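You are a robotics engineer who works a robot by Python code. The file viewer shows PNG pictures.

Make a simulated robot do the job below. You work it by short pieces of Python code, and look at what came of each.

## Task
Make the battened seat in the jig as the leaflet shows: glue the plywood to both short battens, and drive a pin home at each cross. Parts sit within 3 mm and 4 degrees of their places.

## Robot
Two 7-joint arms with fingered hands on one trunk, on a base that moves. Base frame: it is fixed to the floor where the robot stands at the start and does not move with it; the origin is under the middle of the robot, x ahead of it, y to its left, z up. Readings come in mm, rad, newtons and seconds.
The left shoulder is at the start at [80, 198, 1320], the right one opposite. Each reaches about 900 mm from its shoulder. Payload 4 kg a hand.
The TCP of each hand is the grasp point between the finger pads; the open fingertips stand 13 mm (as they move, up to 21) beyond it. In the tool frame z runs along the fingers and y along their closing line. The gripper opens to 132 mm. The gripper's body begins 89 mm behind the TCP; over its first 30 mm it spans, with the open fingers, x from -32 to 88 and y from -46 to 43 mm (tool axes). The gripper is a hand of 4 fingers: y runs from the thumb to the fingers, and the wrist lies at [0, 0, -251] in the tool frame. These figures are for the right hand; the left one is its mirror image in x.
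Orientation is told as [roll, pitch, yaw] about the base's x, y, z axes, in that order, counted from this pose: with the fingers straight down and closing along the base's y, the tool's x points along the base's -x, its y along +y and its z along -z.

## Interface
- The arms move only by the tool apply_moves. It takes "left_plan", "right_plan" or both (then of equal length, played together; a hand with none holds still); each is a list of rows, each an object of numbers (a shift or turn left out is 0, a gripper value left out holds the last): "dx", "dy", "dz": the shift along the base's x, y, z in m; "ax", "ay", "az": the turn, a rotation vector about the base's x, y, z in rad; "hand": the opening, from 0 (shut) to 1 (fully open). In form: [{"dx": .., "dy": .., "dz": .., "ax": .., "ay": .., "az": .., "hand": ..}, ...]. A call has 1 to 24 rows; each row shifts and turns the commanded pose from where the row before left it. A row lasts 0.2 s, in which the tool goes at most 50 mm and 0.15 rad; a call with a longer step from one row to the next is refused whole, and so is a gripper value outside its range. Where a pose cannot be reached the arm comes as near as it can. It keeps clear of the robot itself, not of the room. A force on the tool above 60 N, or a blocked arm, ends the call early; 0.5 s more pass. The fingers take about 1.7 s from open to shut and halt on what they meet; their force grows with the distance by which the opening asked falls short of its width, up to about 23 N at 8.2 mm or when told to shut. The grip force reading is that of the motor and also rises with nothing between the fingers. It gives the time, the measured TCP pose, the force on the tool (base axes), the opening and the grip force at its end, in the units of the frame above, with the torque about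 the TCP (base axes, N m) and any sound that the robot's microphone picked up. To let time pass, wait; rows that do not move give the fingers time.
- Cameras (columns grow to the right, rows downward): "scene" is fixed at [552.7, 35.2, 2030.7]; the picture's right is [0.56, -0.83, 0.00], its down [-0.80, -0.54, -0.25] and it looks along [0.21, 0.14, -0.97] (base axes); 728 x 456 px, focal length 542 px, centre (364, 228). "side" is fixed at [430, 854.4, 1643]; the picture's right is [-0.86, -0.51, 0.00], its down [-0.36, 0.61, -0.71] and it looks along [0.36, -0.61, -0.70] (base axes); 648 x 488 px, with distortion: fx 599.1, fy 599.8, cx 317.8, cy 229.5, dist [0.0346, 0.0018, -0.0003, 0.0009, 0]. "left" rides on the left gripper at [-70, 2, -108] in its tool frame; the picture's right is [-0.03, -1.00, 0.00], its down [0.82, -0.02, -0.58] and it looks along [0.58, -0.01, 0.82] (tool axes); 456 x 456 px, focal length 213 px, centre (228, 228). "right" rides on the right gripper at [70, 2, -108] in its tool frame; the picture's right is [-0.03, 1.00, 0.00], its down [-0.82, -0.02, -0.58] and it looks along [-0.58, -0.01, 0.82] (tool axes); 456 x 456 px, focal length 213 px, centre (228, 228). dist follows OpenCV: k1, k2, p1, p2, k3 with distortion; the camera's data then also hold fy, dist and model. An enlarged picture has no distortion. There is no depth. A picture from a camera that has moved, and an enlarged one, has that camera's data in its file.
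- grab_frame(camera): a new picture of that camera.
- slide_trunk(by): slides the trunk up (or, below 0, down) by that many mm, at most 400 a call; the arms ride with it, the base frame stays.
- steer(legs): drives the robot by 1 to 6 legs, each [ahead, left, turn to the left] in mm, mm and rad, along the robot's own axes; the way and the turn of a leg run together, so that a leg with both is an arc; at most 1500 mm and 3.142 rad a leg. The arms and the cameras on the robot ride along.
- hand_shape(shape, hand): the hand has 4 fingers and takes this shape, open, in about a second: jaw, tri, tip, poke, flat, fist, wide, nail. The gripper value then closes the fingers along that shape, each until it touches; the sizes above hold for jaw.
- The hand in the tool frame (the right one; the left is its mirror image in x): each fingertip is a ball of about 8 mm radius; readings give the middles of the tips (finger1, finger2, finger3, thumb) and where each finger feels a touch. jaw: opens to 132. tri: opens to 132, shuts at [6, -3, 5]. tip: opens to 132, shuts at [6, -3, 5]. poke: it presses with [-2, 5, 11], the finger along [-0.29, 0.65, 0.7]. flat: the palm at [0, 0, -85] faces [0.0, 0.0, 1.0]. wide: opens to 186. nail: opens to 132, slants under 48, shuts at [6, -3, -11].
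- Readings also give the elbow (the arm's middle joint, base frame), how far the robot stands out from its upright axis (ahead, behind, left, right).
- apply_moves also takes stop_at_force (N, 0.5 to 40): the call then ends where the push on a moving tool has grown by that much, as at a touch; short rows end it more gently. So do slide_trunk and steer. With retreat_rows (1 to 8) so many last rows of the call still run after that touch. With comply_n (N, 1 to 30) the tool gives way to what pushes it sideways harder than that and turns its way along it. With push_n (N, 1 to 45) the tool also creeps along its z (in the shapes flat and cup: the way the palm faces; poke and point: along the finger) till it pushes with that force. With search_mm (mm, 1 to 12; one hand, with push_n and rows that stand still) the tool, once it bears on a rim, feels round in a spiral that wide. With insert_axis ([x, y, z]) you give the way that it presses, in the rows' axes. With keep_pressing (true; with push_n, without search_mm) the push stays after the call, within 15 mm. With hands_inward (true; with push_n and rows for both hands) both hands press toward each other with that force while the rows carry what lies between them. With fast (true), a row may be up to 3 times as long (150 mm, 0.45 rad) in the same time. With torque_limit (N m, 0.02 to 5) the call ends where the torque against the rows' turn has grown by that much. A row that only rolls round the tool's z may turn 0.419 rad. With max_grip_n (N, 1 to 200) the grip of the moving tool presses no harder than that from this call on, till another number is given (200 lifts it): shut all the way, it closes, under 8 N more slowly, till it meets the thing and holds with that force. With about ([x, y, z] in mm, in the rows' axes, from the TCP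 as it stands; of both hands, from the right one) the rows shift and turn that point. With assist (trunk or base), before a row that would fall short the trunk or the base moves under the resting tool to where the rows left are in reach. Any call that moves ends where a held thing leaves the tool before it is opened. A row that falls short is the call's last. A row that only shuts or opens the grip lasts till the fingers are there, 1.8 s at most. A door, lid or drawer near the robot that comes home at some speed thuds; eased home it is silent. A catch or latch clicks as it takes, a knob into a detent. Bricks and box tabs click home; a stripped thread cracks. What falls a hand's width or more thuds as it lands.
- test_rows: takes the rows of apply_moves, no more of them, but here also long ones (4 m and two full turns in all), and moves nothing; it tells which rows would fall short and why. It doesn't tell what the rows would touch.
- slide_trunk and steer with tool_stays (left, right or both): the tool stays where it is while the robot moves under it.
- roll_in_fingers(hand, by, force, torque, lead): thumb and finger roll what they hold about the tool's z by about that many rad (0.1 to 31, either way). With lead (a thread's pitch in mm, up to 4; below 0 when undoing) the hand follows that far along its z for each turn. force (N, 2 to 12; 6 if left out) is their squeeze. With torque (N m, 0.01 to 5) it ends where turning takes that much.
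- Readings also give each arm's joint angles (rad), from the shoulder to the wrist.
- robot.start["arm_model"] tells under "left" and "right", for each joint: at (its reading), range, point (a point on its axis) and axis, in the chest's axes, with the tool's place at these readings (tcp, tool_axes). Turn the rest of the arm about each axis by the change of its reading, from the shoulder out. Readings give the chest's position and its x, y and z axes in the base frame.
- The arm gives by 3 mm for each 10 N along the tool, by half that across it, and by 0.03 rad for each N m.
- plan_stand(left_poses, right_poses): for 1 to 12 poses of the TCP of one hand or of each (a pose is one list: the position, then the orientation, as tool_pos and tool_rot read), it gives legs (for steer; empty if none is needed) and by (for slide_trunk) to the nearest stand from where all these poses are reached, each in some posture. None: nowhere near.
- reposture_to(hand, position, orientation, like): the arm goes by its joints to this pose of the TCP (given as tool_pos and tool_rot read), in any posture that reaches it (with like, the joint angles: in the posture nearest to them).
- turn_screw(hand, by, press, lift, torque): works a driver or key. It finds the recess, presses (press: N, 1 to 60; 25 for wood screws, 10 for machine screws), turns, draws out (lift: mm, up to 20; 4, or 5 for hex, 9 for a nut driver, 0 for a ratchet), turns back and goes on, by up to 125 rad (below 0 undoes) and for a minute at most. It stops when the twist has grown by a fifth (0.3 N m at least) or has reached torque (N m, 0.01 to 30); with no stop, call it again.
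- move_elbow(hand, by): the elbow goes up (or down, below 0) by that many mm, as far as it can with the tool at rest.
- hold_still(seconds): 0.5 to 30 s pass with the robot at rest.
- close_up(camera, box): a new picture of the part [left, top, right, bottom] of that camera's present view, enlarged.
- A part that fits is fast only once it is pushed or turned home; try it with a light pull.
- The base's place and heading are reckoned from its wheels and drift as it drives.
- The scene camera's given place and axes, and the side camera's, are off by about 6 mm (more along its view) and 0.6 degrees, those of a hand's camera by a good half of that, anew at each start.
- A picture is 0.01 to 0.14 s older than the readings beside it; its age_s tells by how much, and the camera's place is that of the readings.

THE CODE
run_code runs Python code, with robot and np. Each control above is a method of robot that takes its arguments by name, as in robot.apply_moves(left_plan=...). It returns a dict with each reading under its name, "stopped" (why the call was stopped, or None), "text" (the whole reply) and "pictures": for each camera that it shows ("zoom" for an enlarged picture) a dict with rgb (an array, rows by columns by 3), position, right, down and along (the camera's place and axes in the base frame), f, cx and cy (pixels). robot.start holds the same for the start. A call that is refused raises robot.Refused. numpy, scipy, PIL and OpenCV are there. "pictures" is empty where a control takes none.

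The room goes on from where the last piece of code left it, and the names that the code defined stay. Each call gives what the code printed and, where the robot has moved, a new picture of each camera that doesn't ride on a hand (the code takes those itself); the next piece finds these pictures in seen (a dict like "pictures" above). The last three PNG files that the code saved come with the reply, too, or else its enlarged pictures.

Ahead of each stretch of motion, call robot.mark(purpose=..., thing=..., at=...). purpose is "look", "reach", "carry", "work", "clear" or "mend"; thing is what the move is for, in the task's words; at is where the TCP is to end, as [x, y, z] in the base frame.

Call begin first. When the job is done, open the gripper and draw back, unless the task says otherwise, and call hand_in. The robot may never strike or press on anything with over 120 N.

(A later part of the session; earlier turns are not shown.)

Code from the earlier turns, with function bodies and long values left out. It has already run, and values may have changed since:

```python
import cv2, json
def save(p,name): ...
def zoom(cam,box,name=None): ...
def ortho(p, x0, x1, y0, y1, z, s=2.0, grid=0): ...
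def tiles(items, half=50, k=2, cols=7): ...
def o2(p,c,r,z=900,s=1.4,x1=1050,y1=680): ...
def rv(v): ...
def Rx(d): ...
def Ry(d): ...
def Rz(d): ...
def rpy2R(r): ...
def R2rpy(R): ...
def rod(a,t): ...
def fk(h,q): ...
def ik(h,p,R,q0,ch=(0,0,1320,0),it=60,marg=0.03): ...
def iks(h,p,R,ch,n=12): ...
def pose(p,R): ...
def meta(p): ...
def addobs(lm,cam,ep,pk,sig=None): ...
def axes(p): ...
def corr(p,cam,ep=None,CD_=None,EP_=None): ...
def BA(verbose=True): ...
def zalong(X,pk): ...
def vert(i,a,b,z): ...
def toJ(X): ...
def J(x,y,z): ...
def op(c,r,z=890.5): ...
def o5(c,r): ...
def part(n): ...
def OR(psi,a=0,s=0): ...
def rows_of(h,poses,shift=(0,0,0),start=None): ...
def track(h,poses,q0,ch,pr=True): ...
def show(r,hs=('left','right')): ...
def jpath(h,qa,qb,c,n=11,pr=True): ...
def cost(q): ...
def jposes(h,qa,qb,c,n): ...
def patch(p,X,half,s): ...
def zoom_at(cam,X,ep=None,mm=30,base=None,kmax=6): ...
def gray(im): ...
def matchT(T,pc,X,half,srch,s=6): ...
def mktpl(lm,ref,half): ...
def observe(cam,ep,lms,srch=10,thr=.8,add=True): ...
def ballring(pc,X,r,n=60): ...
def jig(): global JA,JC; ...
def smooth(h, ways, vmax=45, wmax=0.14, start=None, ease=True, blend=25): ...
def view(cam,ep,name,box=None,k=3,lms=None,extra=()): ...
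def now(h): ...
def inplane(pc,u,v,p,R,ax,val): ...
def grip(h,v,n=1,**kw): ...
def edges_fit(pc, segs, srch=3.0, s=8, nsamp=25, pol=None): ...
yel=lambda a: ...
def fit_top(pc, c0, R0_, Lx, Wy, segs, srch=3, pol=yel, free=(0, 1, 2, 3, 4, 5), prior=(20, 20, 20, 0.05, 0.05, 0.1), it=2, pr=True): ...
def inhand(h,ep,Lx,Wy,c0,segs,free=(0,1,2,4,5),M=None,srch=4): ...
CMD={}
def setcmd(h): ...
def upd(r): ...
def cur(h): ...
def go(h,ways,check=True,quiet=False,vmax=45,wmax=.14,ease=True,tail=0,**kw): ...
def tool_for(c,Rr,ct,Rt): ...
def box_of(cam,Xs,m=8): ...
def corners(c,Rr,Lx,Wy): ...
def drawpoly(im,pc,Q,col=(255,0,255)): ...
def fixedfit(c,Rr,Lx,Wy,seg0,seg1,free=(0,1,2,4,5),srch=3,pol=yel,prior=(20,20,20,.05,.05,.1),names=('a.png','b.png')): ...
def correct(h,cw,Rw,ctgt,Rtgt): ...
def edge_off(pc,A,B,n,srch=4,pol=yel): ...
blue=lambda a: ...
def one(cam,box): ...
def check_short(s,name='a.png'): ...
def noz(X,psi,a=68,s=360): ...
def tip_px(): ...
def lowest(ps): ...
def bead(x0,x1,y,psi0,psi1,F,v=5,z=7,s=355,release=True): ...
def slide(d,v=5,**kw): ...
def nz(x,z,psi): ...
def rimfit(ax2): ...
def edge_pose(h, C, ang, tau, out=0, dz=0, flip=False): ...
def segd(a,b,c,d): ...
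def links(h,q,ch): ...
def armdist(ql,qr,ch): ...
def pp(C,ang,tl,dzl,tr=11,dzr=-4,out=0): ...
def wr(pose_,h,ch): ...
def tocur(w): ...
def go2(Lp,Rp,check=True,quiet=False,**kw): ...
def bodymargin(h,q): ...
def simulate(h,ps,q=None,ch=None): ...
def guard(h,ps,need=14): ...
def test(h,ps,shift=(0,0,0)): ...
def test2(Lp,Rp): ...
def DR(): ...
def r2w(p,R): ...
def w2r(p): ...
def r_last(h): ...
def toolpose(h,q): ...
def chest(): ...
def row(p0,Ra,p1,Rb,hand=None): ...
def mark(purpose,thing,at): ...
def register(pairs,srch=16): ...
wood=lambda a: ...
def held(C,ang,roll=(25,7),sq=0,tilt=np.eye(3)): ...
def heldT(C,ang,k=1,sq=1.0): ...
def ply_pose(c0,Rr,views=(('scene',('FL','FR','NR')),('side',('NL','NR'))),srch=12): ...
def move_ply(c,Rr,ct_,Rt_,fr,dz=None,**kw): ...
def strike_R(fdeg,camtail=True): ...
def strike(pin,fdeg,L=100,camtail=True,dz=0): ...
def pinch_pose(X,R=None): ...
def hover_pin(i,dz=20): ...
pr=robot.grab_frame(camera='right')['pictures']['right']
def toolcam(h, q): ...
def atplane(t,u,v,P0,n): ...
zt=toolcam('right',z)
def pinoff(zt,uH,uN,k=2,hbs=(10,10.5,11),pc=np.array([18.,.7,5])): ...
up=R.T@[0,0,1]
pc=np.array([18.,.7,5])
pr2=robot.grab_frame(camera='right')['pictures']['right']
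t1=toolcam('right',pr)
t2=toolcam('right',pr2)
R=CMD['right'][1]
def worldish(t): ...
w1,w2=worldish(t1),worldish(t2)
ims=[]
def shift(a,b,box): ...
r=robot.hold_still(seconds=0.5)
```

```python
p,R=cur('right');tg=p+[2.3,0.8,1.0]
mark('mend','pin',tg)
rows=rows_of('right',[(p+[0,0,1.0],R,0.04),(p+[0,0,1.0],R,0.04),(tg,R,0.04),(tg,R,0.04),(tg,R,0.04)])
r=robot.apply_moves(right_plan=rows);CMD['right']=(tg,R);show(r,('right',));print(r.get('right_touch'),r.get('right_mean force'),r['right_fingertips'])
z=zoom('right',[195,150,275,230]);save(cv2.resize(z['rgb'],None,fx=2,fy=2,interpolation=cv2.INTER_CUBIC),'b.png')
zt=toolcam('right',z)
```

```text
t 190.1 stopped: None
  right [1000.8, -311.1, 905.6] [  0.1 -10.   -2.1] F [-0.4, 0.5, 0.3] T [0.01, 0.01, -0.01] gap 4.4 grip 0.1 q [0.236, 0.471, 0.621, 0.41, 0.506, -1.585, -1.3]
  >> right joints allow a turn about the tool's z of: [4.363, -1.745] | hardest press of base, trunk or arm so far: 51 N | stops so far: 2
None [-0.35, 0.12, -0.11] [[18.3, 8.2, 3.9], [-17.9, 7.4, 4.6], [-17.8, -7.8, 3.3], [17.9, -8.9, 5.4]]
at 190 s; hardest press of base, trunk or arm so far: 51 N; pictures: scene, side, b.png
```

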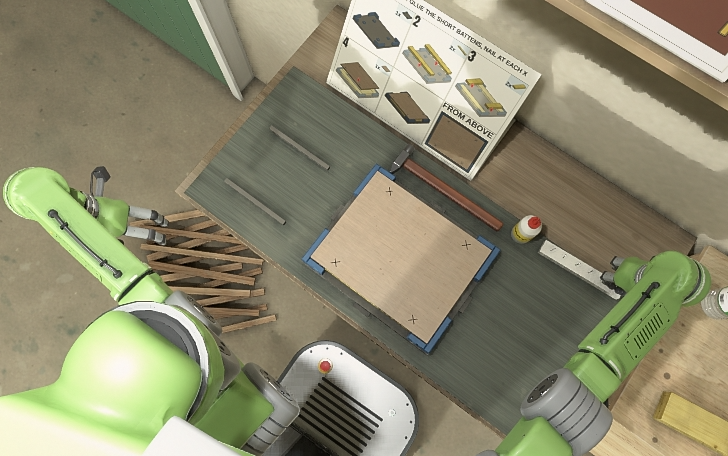

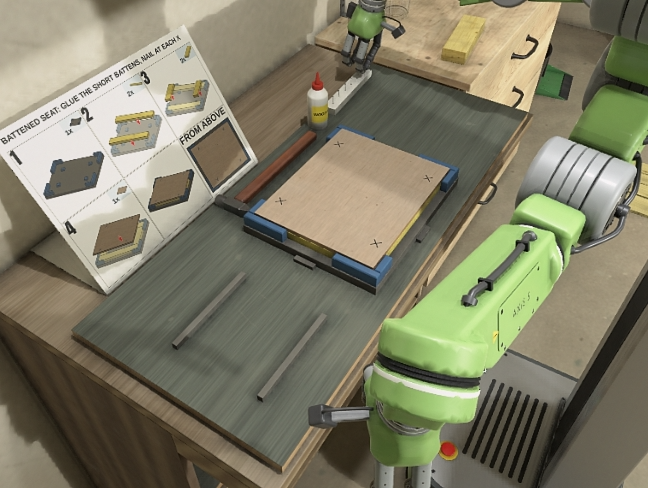

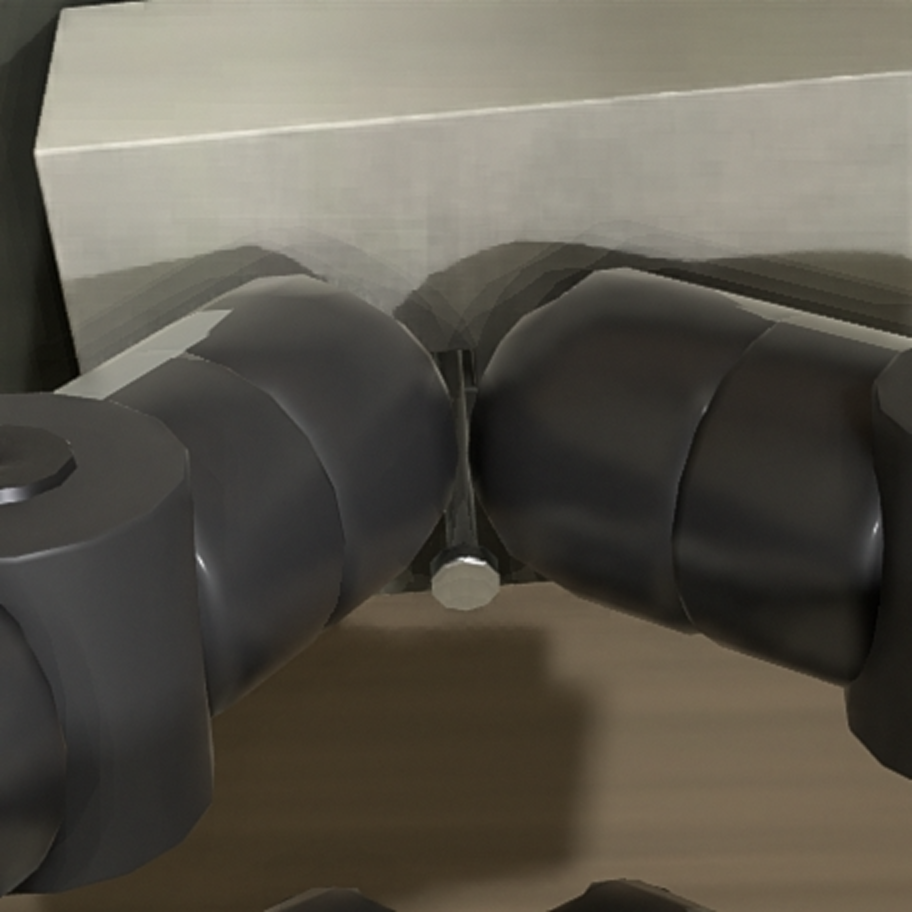

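```python
z2=zoom('right',[320,150,400,230]);z3=zoom('right',[376,140,456,220])
save(np.hstack([cv2.resize(q['rgb'],None,fx=2,fy=2,interpolation=cv2.INTER_CUBIC) for q in (z2,z3)]),'a.png')
pinoff(zt,(455,370),(466,583),hbs=(9.5,10,10.5,11))
```

```text
9.5 hole [ 1.96 -0.8  -9.5 ] head [ 3.94 -0.81  6.  ] shank [ 3.17 -0.8  -0.  ]
10 hole [  2.28  -0.8  -10.  ] head [ 4.33 -0.81  5.5 ] shank [ 3.6 -0.8 -0. ]
10.5 hole [  2.61  -0.8  -10.5 ] head [ 4.72 -0.8   5.  ] shank [ 4.04 -0.8   0.  ]
11 hole [  2.94  -0.8  -11.  ] head [ 5.11 -0.8   4.5 ] shank [ 4.48 -0.8  -0.  ]
at 190 s; hardest press of base, trunk or arm so far: 51 N; pictures: a.png
```

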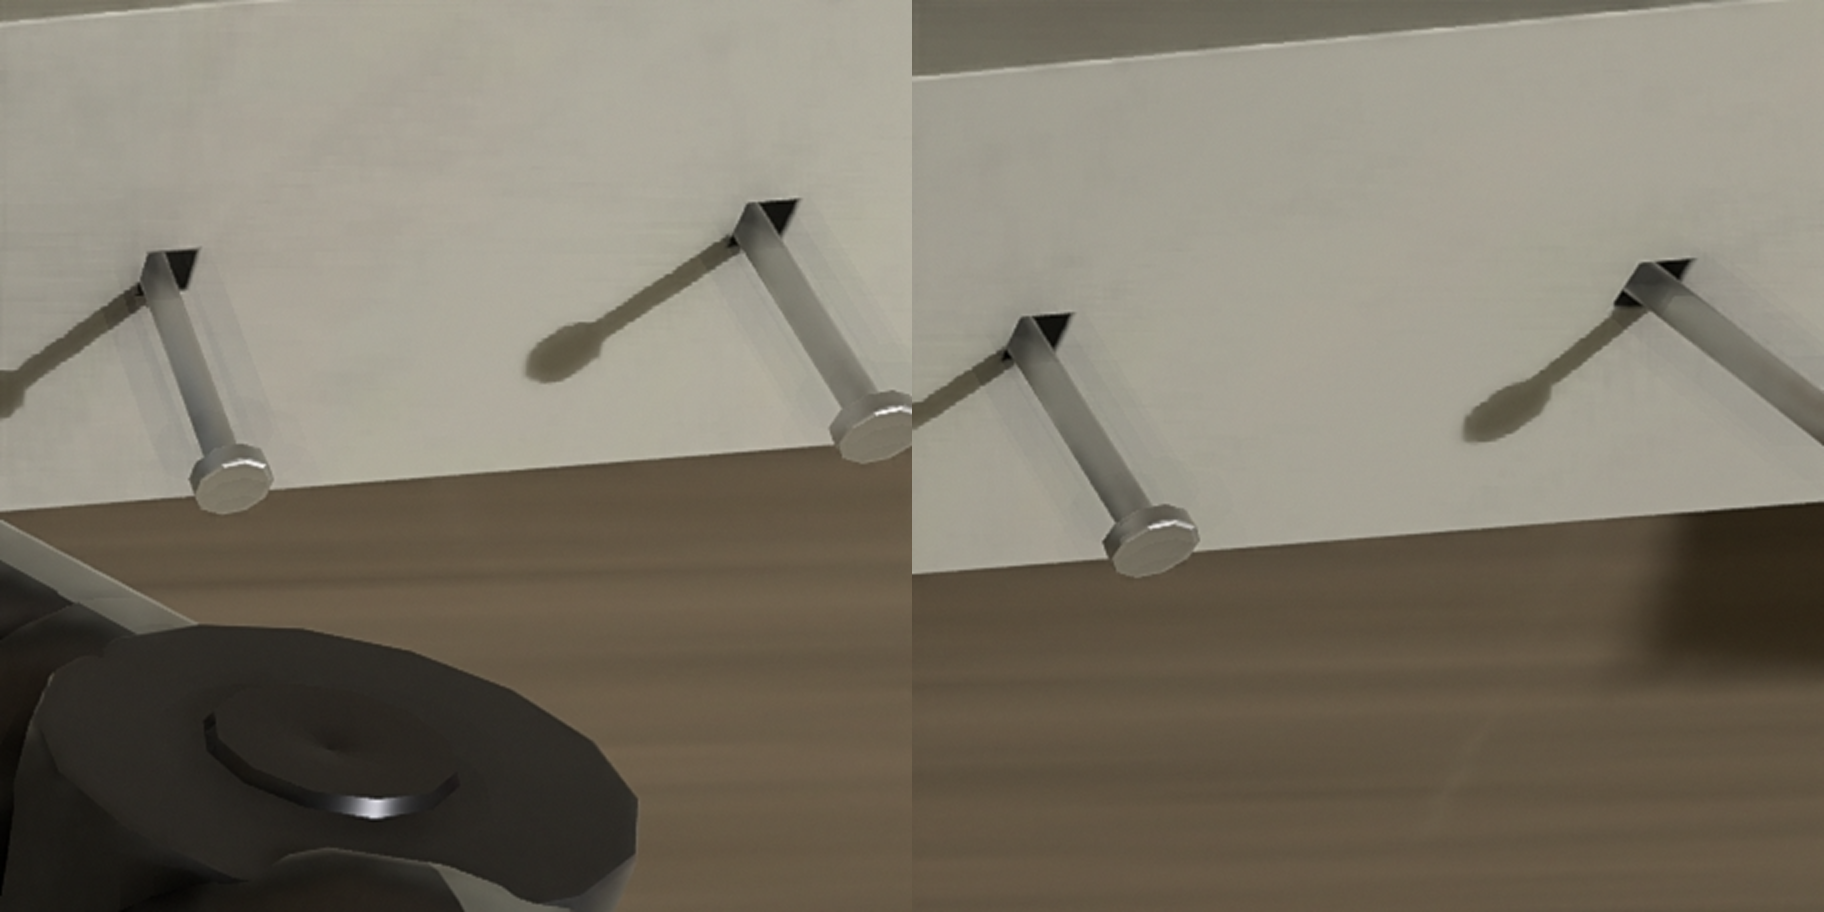

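```python
R=CMD['right'][1];up=R.T@[0,0,1]
z2t,z3t=toolcam('right',z2),toolcam('right',z3)
for hb in(9.5,10.5,11.5,12.5):
    f=lambda t,u,v:R@(atplane(t,u/2,v/2,pc-hb*up,up)-pc)
    P=np.array([f(zt,477,349),f(z2t,200,248),f(z2t,801,198),f(z3t,163,313),f(z3t,784,258)])
    print(hb,P[:,:2].round(2).tolist(),np.linalg.norm(np.diff(P,axis=0),axis=1).round(2),'width',np.linalg.norm(f(zt,470,113)-f(zt,500,584)).round(2))
print(pc,zt['position'],np.linalg.norm(zt['position']-pc))
```

```text
9.5 [[0.76, 0.4], [-1.01, 58.62], [-1.74, 87.81], [-1.68, 87.85], [-2.59, 117.03]] [58.24 29.19  0.07 29.19] width 28.8
10.5 [[1.4, 0.41], [-0.39, 59.17], [-1.12, 88.62], [-1.06, 88.67], [-1.98, 118.11]] [58.78 29.46  0.08 29.45] width 29.06
11.5 [[2.05, 0.43], [0.24, 59.71], [-0.5, 89.43], [-0.44, 89.48], [-1.37, 119.19]] [59.31 29.73  0.08 29.72] width 29.32
12.5 [[2.69, 0.44], [0.87, 60.26], [0.12, 90.24], [0.18, 90.29], [-0.75, 120.27]] [59.85 30.    0.08 29.99] width 29.59
[18.   0.7  5. ] [  68.95739523   -2.34878942 -105.09720218] 121.35627372287915
at 190 s; hardest press of base, trunk or arm so far: 51 N; pictures: none, as the robot has not moved
```

```python
zs=zoom('side',[325,35,395,105]);print(zs['rgb'].shape,zs['f'])
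save(cv2.resize(zs['rgb'],None,fx=2,fy=2,interpolation=cv2.INTER_CUBIC),'a.png')
z4=zoom('right',[195,200,275,280]);save(cv2.resize(z4['rgb'],None,fx=2,fy=2,interpolation=cv2.INTER_CUBIC),'b.png')
zc=zoom('scene',[570,240,646,316]);save(cv2.resize(zc['rgb'],None,fx=2,fy=2,interpolation=cv2.INTER_CUBIC),'c.png')
```

```text
(488, 648, 3) 4204.3
at 190 s; hardest press of base, trunk or arm so far: 51 N; pictures: a.png, b.png, c.png
```

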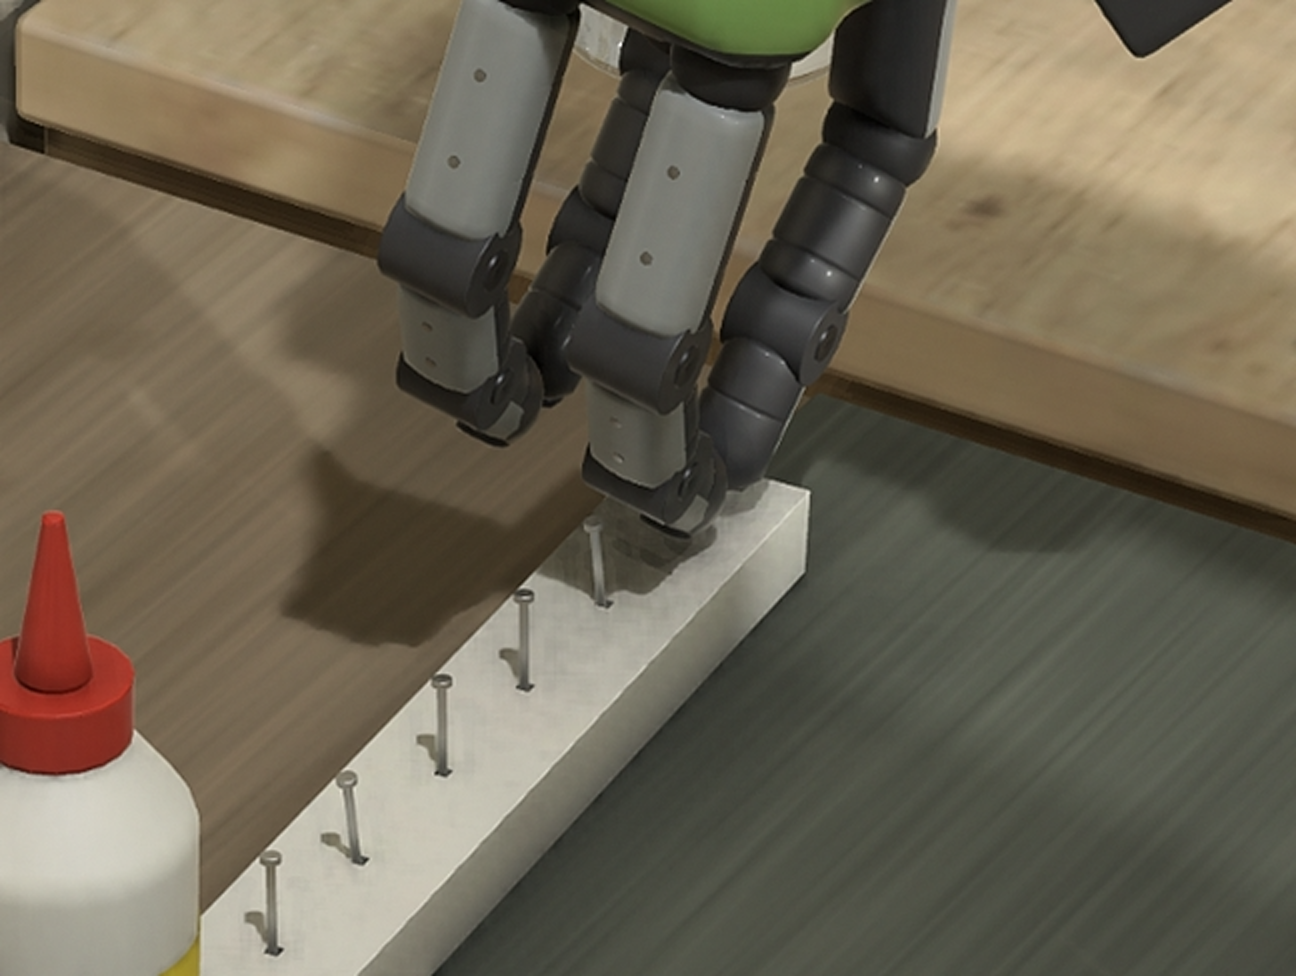

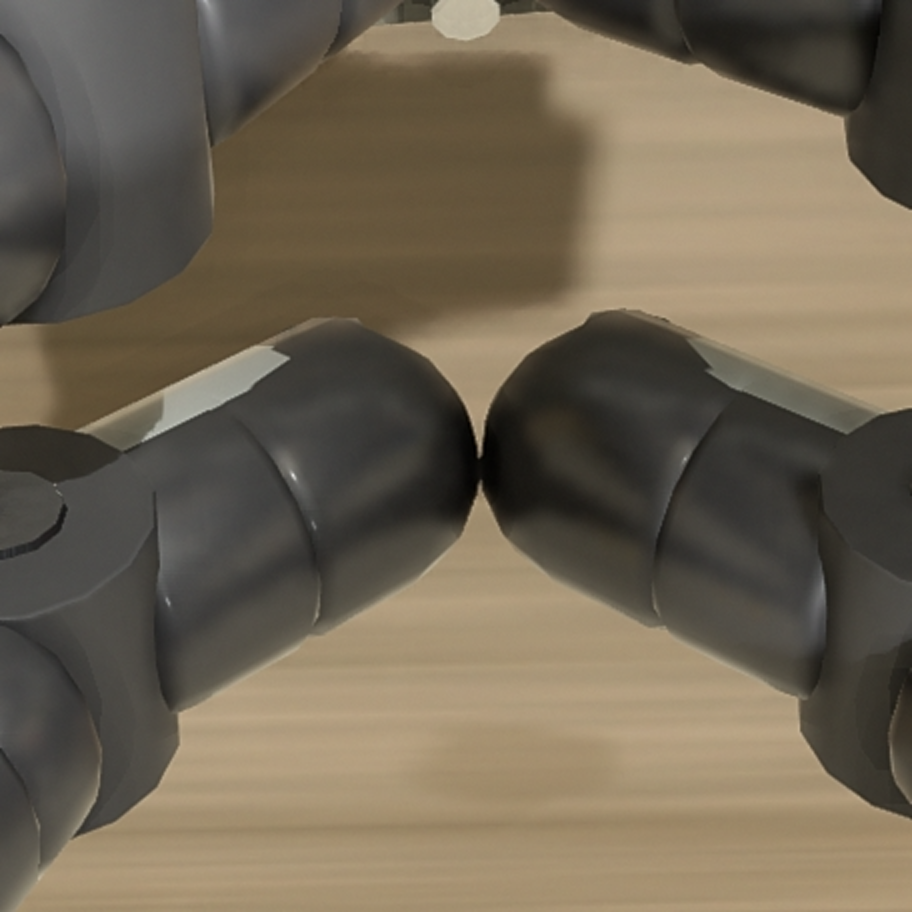

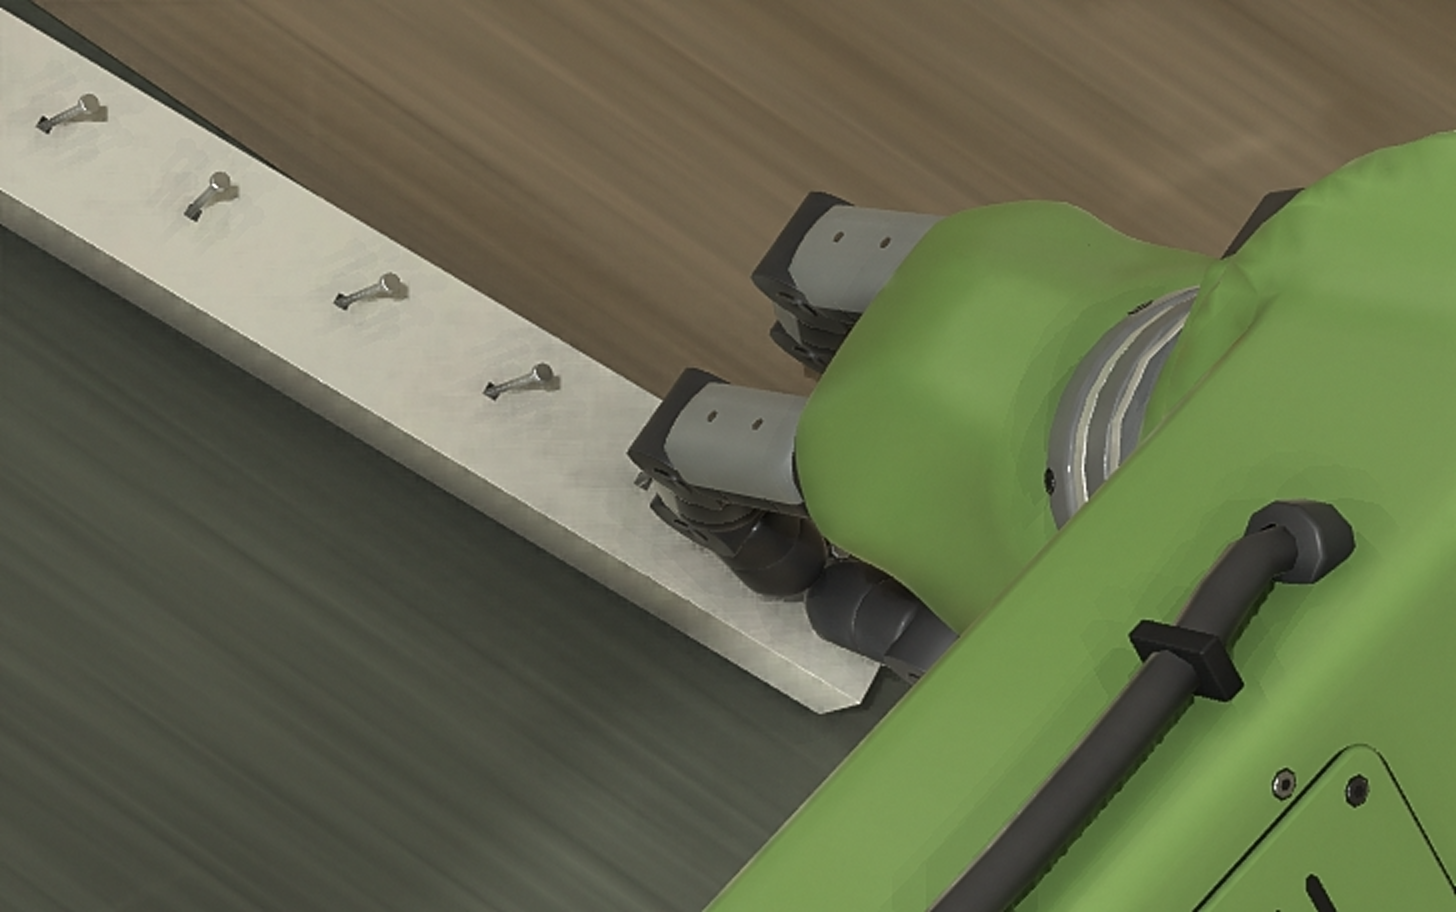

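```python
p,R=cur('right');tg=p+[3.5,-1.0,0]
mark('mend','pin',tg)
r=robot.apply_moves(right_plan=[{'hand':0.064}]);upd(r)
rows=rows_of('right',[(p+[1.0,-1.0,0],R,0.064),(tg,R,0.064),(tg,R,0.064),(tg,R,0.064)])
r=robot.apply_moves(right_plan=rows);CMD['right']=(tg,R);show(r,('right',));print(r.get('right_touch'),r.get('right_mean force'),r['right_fingertips'])
z=zoom('right',[195,150,275,230]);save(cv2.resize(z['rgb'],None,fx=2,fy=2,interpolation=cv2.INTER_CUBIC),'b.png')
zt=toolcam('right',z)
```

```text
t 191.6 stopped: None
  right [1004.4, -313.0, 905.3] [  0.1 -10.   -2.1] F [0.5, -0.3, 0.0] T [-0.02, 0.01, 0.0] gap 8.3 grip 0.1 q [0.237, 0.499, 0.595, 0.398, 0.501, -1.573, -1.306]
  >> right joints allow a turn about the tool's z of: [4.363, -1.745] | hardest press of base, trunk or arm so far: 51 N | stops so far: 2
None [0.24, -0.26, -0.54] [[18.0, 11.7, 5.0], [-18.5, 11.7, 4.2], [-18.6, -12.2, 5.4], [17.7, -11.8, 4.8]]
at 192 s; hardest press of base, trunk or arm so far: 51 N; pictures: scene, side, b.png
```

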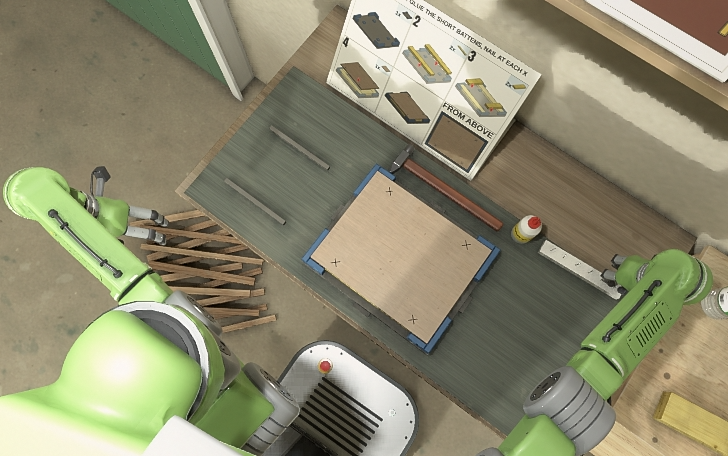

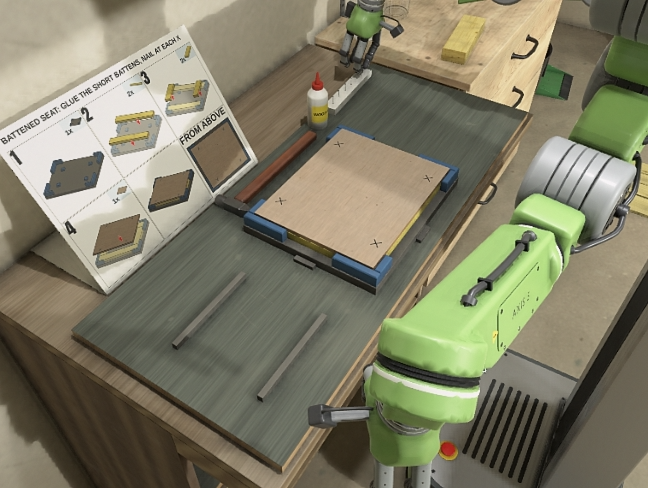

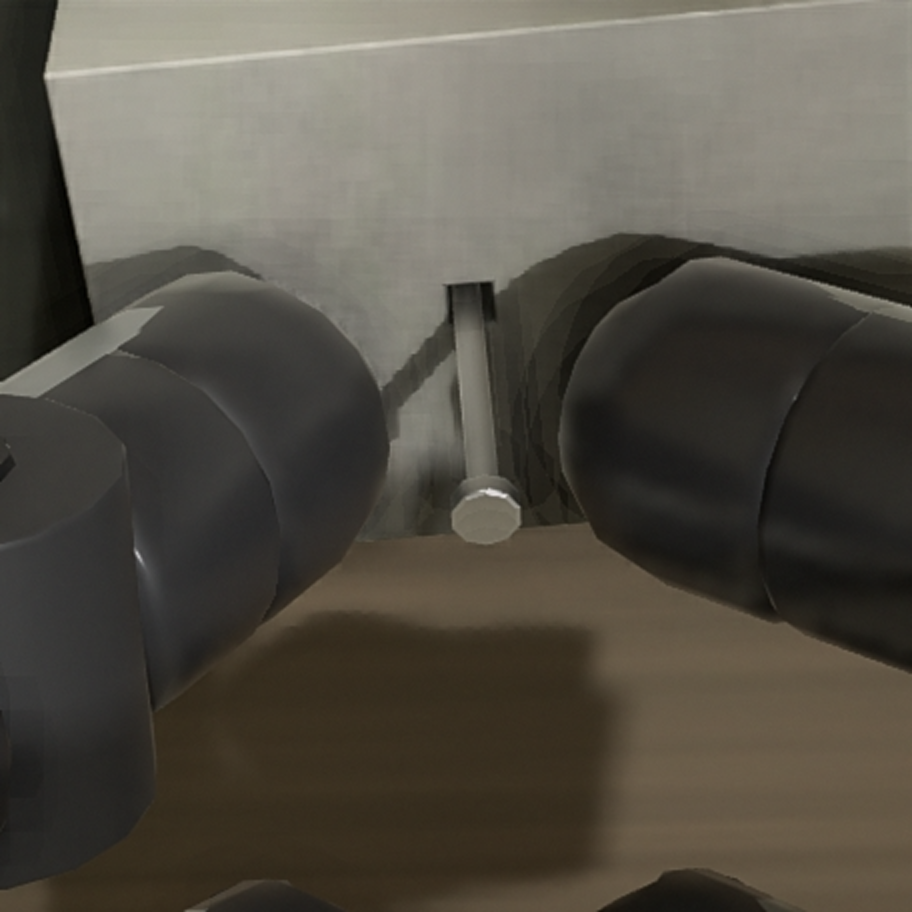

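```python
mark('reach','pin',cur('right')[0])
r=grip('right',0.0,max_grip_n=5)
z=zoom('right',[195,150,275,230]);save(cv2.resize(z['rgb'],None,fx=2,fy=2,interpolation=cv2.INTER_CUBIC),'b.png')
zt=toolcam('right',z)
```

```text
t 192.5 stopped: None
  right [1004.1, -312.9, 905.1] [  0.1 -10.   -2.1] F [-0.1, 0.4, 0.2] T [-0.02, -0.01, -0.02] gap 0.0 grip 2.9 q [0.237, 0.499, 0.597, 0.398, 0.501, -1.573, -1.306]
  >> right joints allow a turn about the tool's z of: [4.363, -1.745] | hardest press of base, trunk or arm so far: 51 N | stops so far: 2
  tips [[17.8, 4.7, 4.1], [-17.2, 6.2, 4.8], [-17.6, -6.7, 4.9], [17.8, -5.0, 4.6]] []
at 193 s; hardest press of base, trunk or arm so far: 51 N; pictures: scene, side, b.png
```

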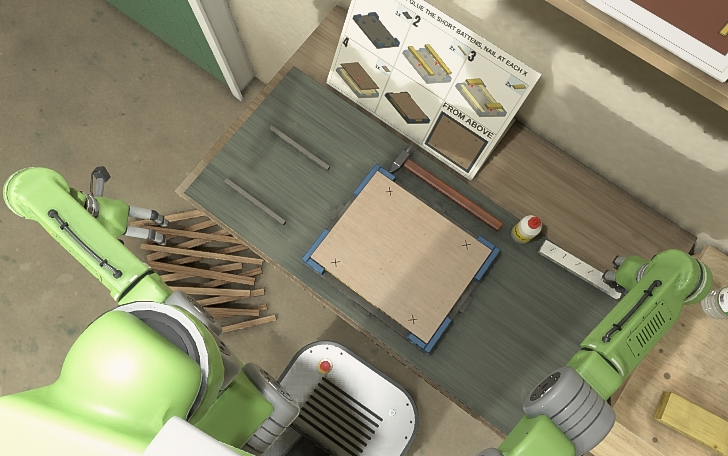

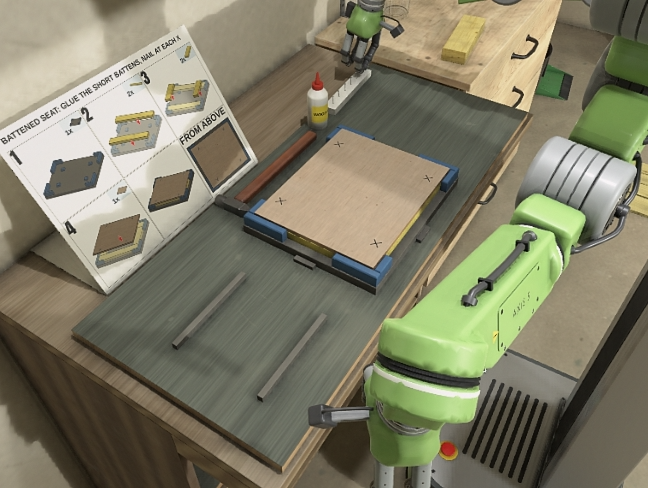

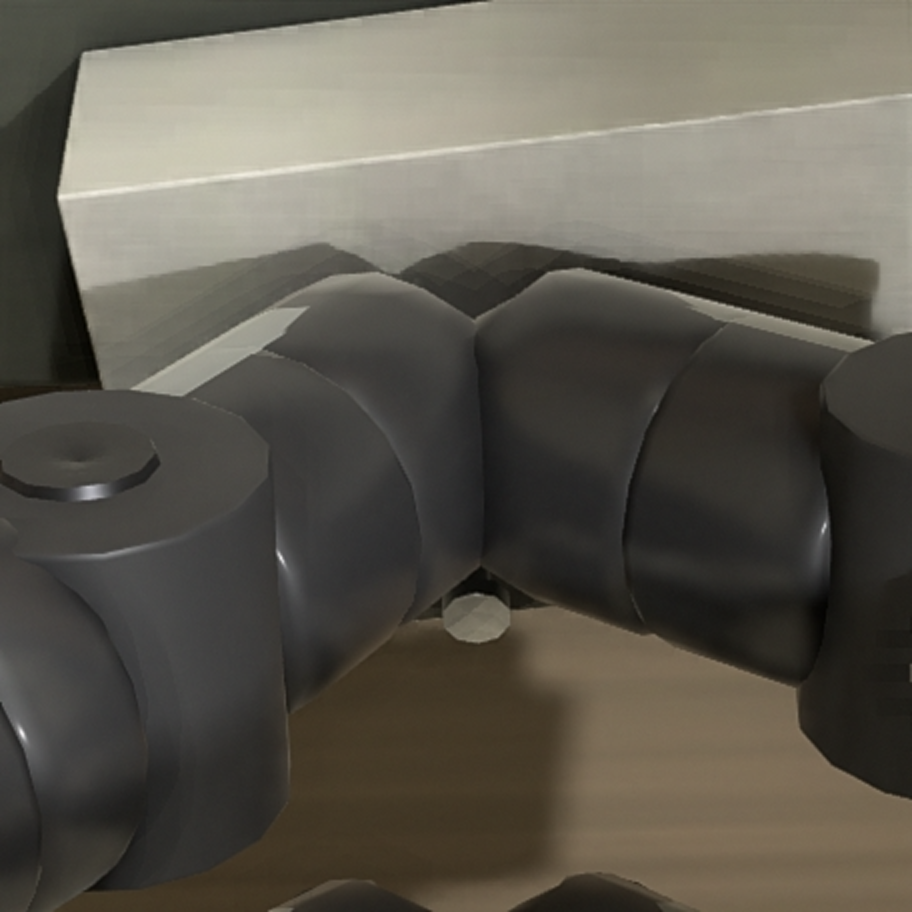

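```python
pinoff(zt,(478,405),(477,618),hbs=(10,11,12))
p,R=cur('right');tg=p+[7.4,0.2,0]
mark('mend','pin',tg)
r=robot.apply_moves(right_plan=[{'hand':0.072}],max_grip_n=200);upd(r)
rows=rows_of('right',[(p+[3,0.1,0],R,0.072),(tg,R,0.072),(tg,R,0.072),(tg,R,0.072)])
r=robot.apply_moves(right_plan=rows);CMD['right']=(tg,R);show(r,('right',));print(r.get('right_touch'),r.get('right_mean force'),r['right_fingertips'])
z=zoom('right',[195,150,275,230]);save(cv2.resize(z['rgb'],None,fx=2,fy=2,interpolation=cv2.INTER_CUBIC),'b.png')
zt=toolcam('right',z)
zs=zoom('side',[310,40,390,120]);save(cv2.resize(zs['rgb'],None,fx=2,fy=2,interpolation=cv2.INTER_CUBIC),'a.png')
```

```text
10 hole [  4.56   0.33 -10.  ] head [ 6.55 -0.35  5.5 ] shank [ 5.84 -0.11  0.  ]
11 hole [  5.23   0.34 -11.  ] head [ 7.36 -0.35  4.5 ] shank [ 6.74 -0.15 -0.  ]
12 hole [  5.91   0.35 -12.  ] head [ 8.17 -0.34  3.5 ] shank [ 7.66 -0.18  0.  ]
t 194.4 stopped: None
  right [1012.0, -312.3, 905.6] [ 0.1 -9.9 -2.1] F [-0.1, 0.7, -0.4] T [0.0, 0.02, 0.04] gap 8.9 grip 0.1 q [0.232, 0.56, 0.541, 0.37, 0.49, -1.546, -1.312]
  >> right joints allow a turn about the tool's z of: [4.363, -1.745] | hardest press of base, trunk or arm so far: 51 N | stops so far: 2
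None [0.28, 0.23, -0.21] [[18.1, 13.4, 5.1], [-17.6, 13.0, 6.1], [-18.1, -11.9, 4.8], [18.4, -13.0, 5.0]]
at 194 s; hardest press of base, trunk or arm so far: 51 N; pictures: scene, side, b.png, a.png
```

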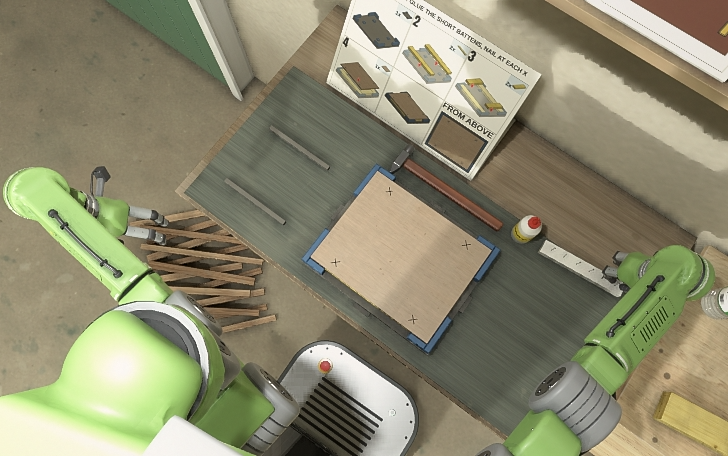

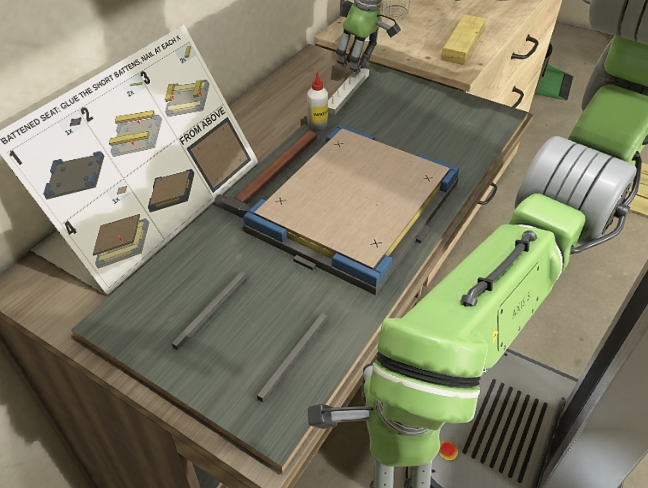

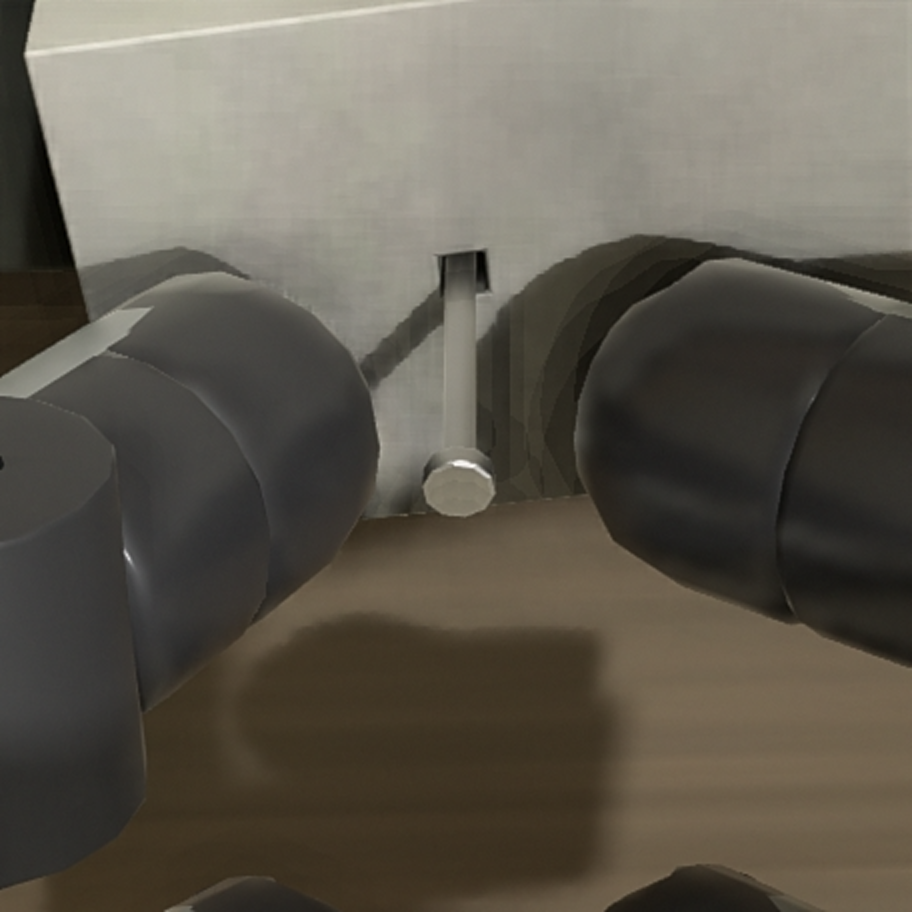

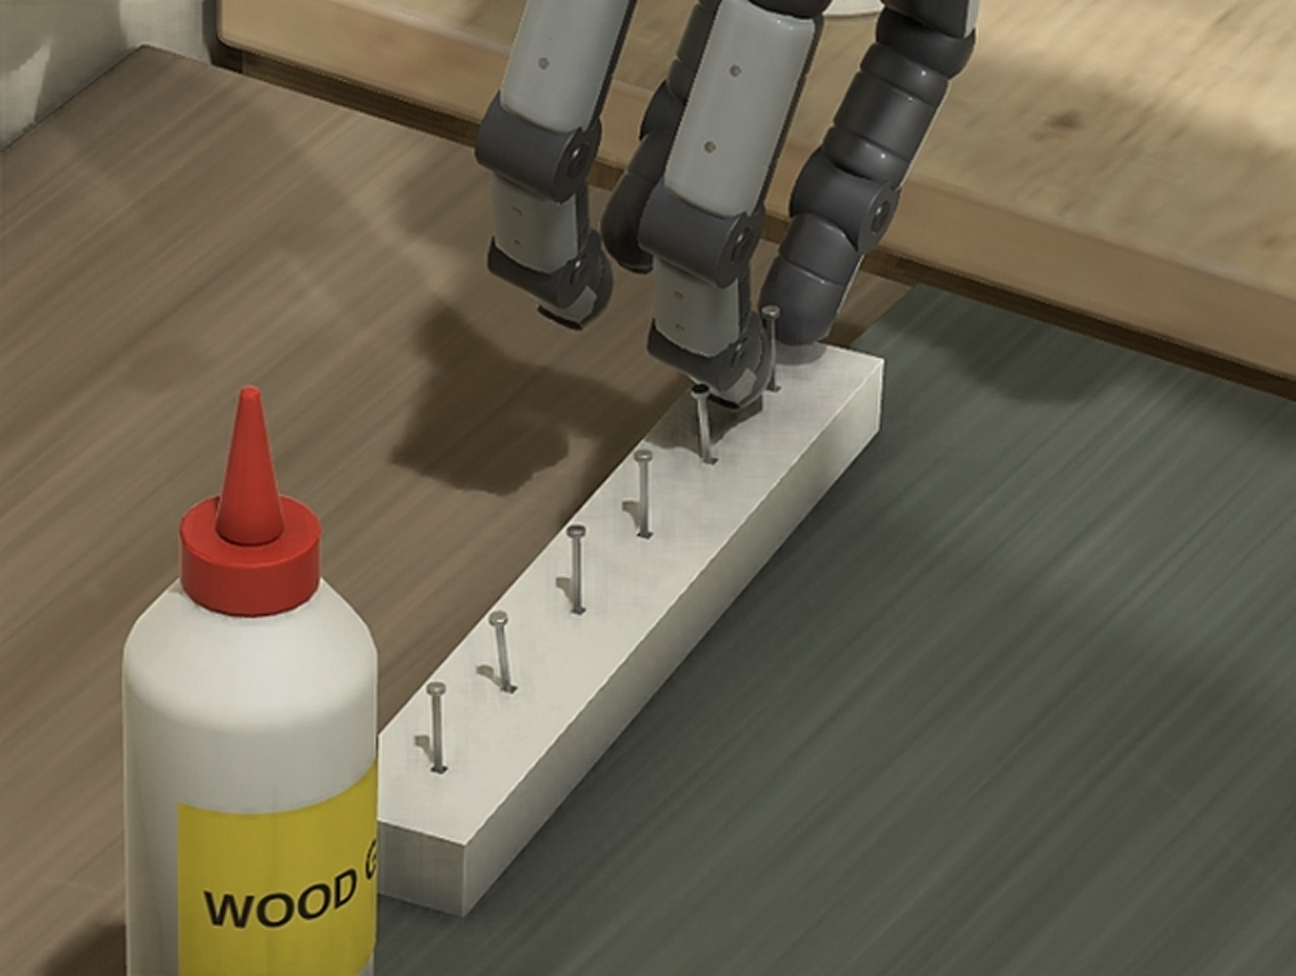

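```python
zs2=zoom('side',[352,62,376,80]);print(zs2['f'],zs2['rgb'].shape)
save(cv2.resize(zs2['rgb'],None,fx=2,fy=2,interpolation=cv2.INTER_CUBIC),'a.png')
z2=zoom('right',[320,140,400,220]);z3=zoom('right',[376,130,456,210])
save(np.hstack([cv2.resize(q['rgb'],None,fx=2,fy=2,interpolation=cv2.INTER_CUBIC) for q in (z2,z3)]),'b.png')
```

```text
9017.1 (488, 648, 3)
at 194 s; hardest press of base, trunk or arm so far: 51 N; pictures: a.png, b.png
```

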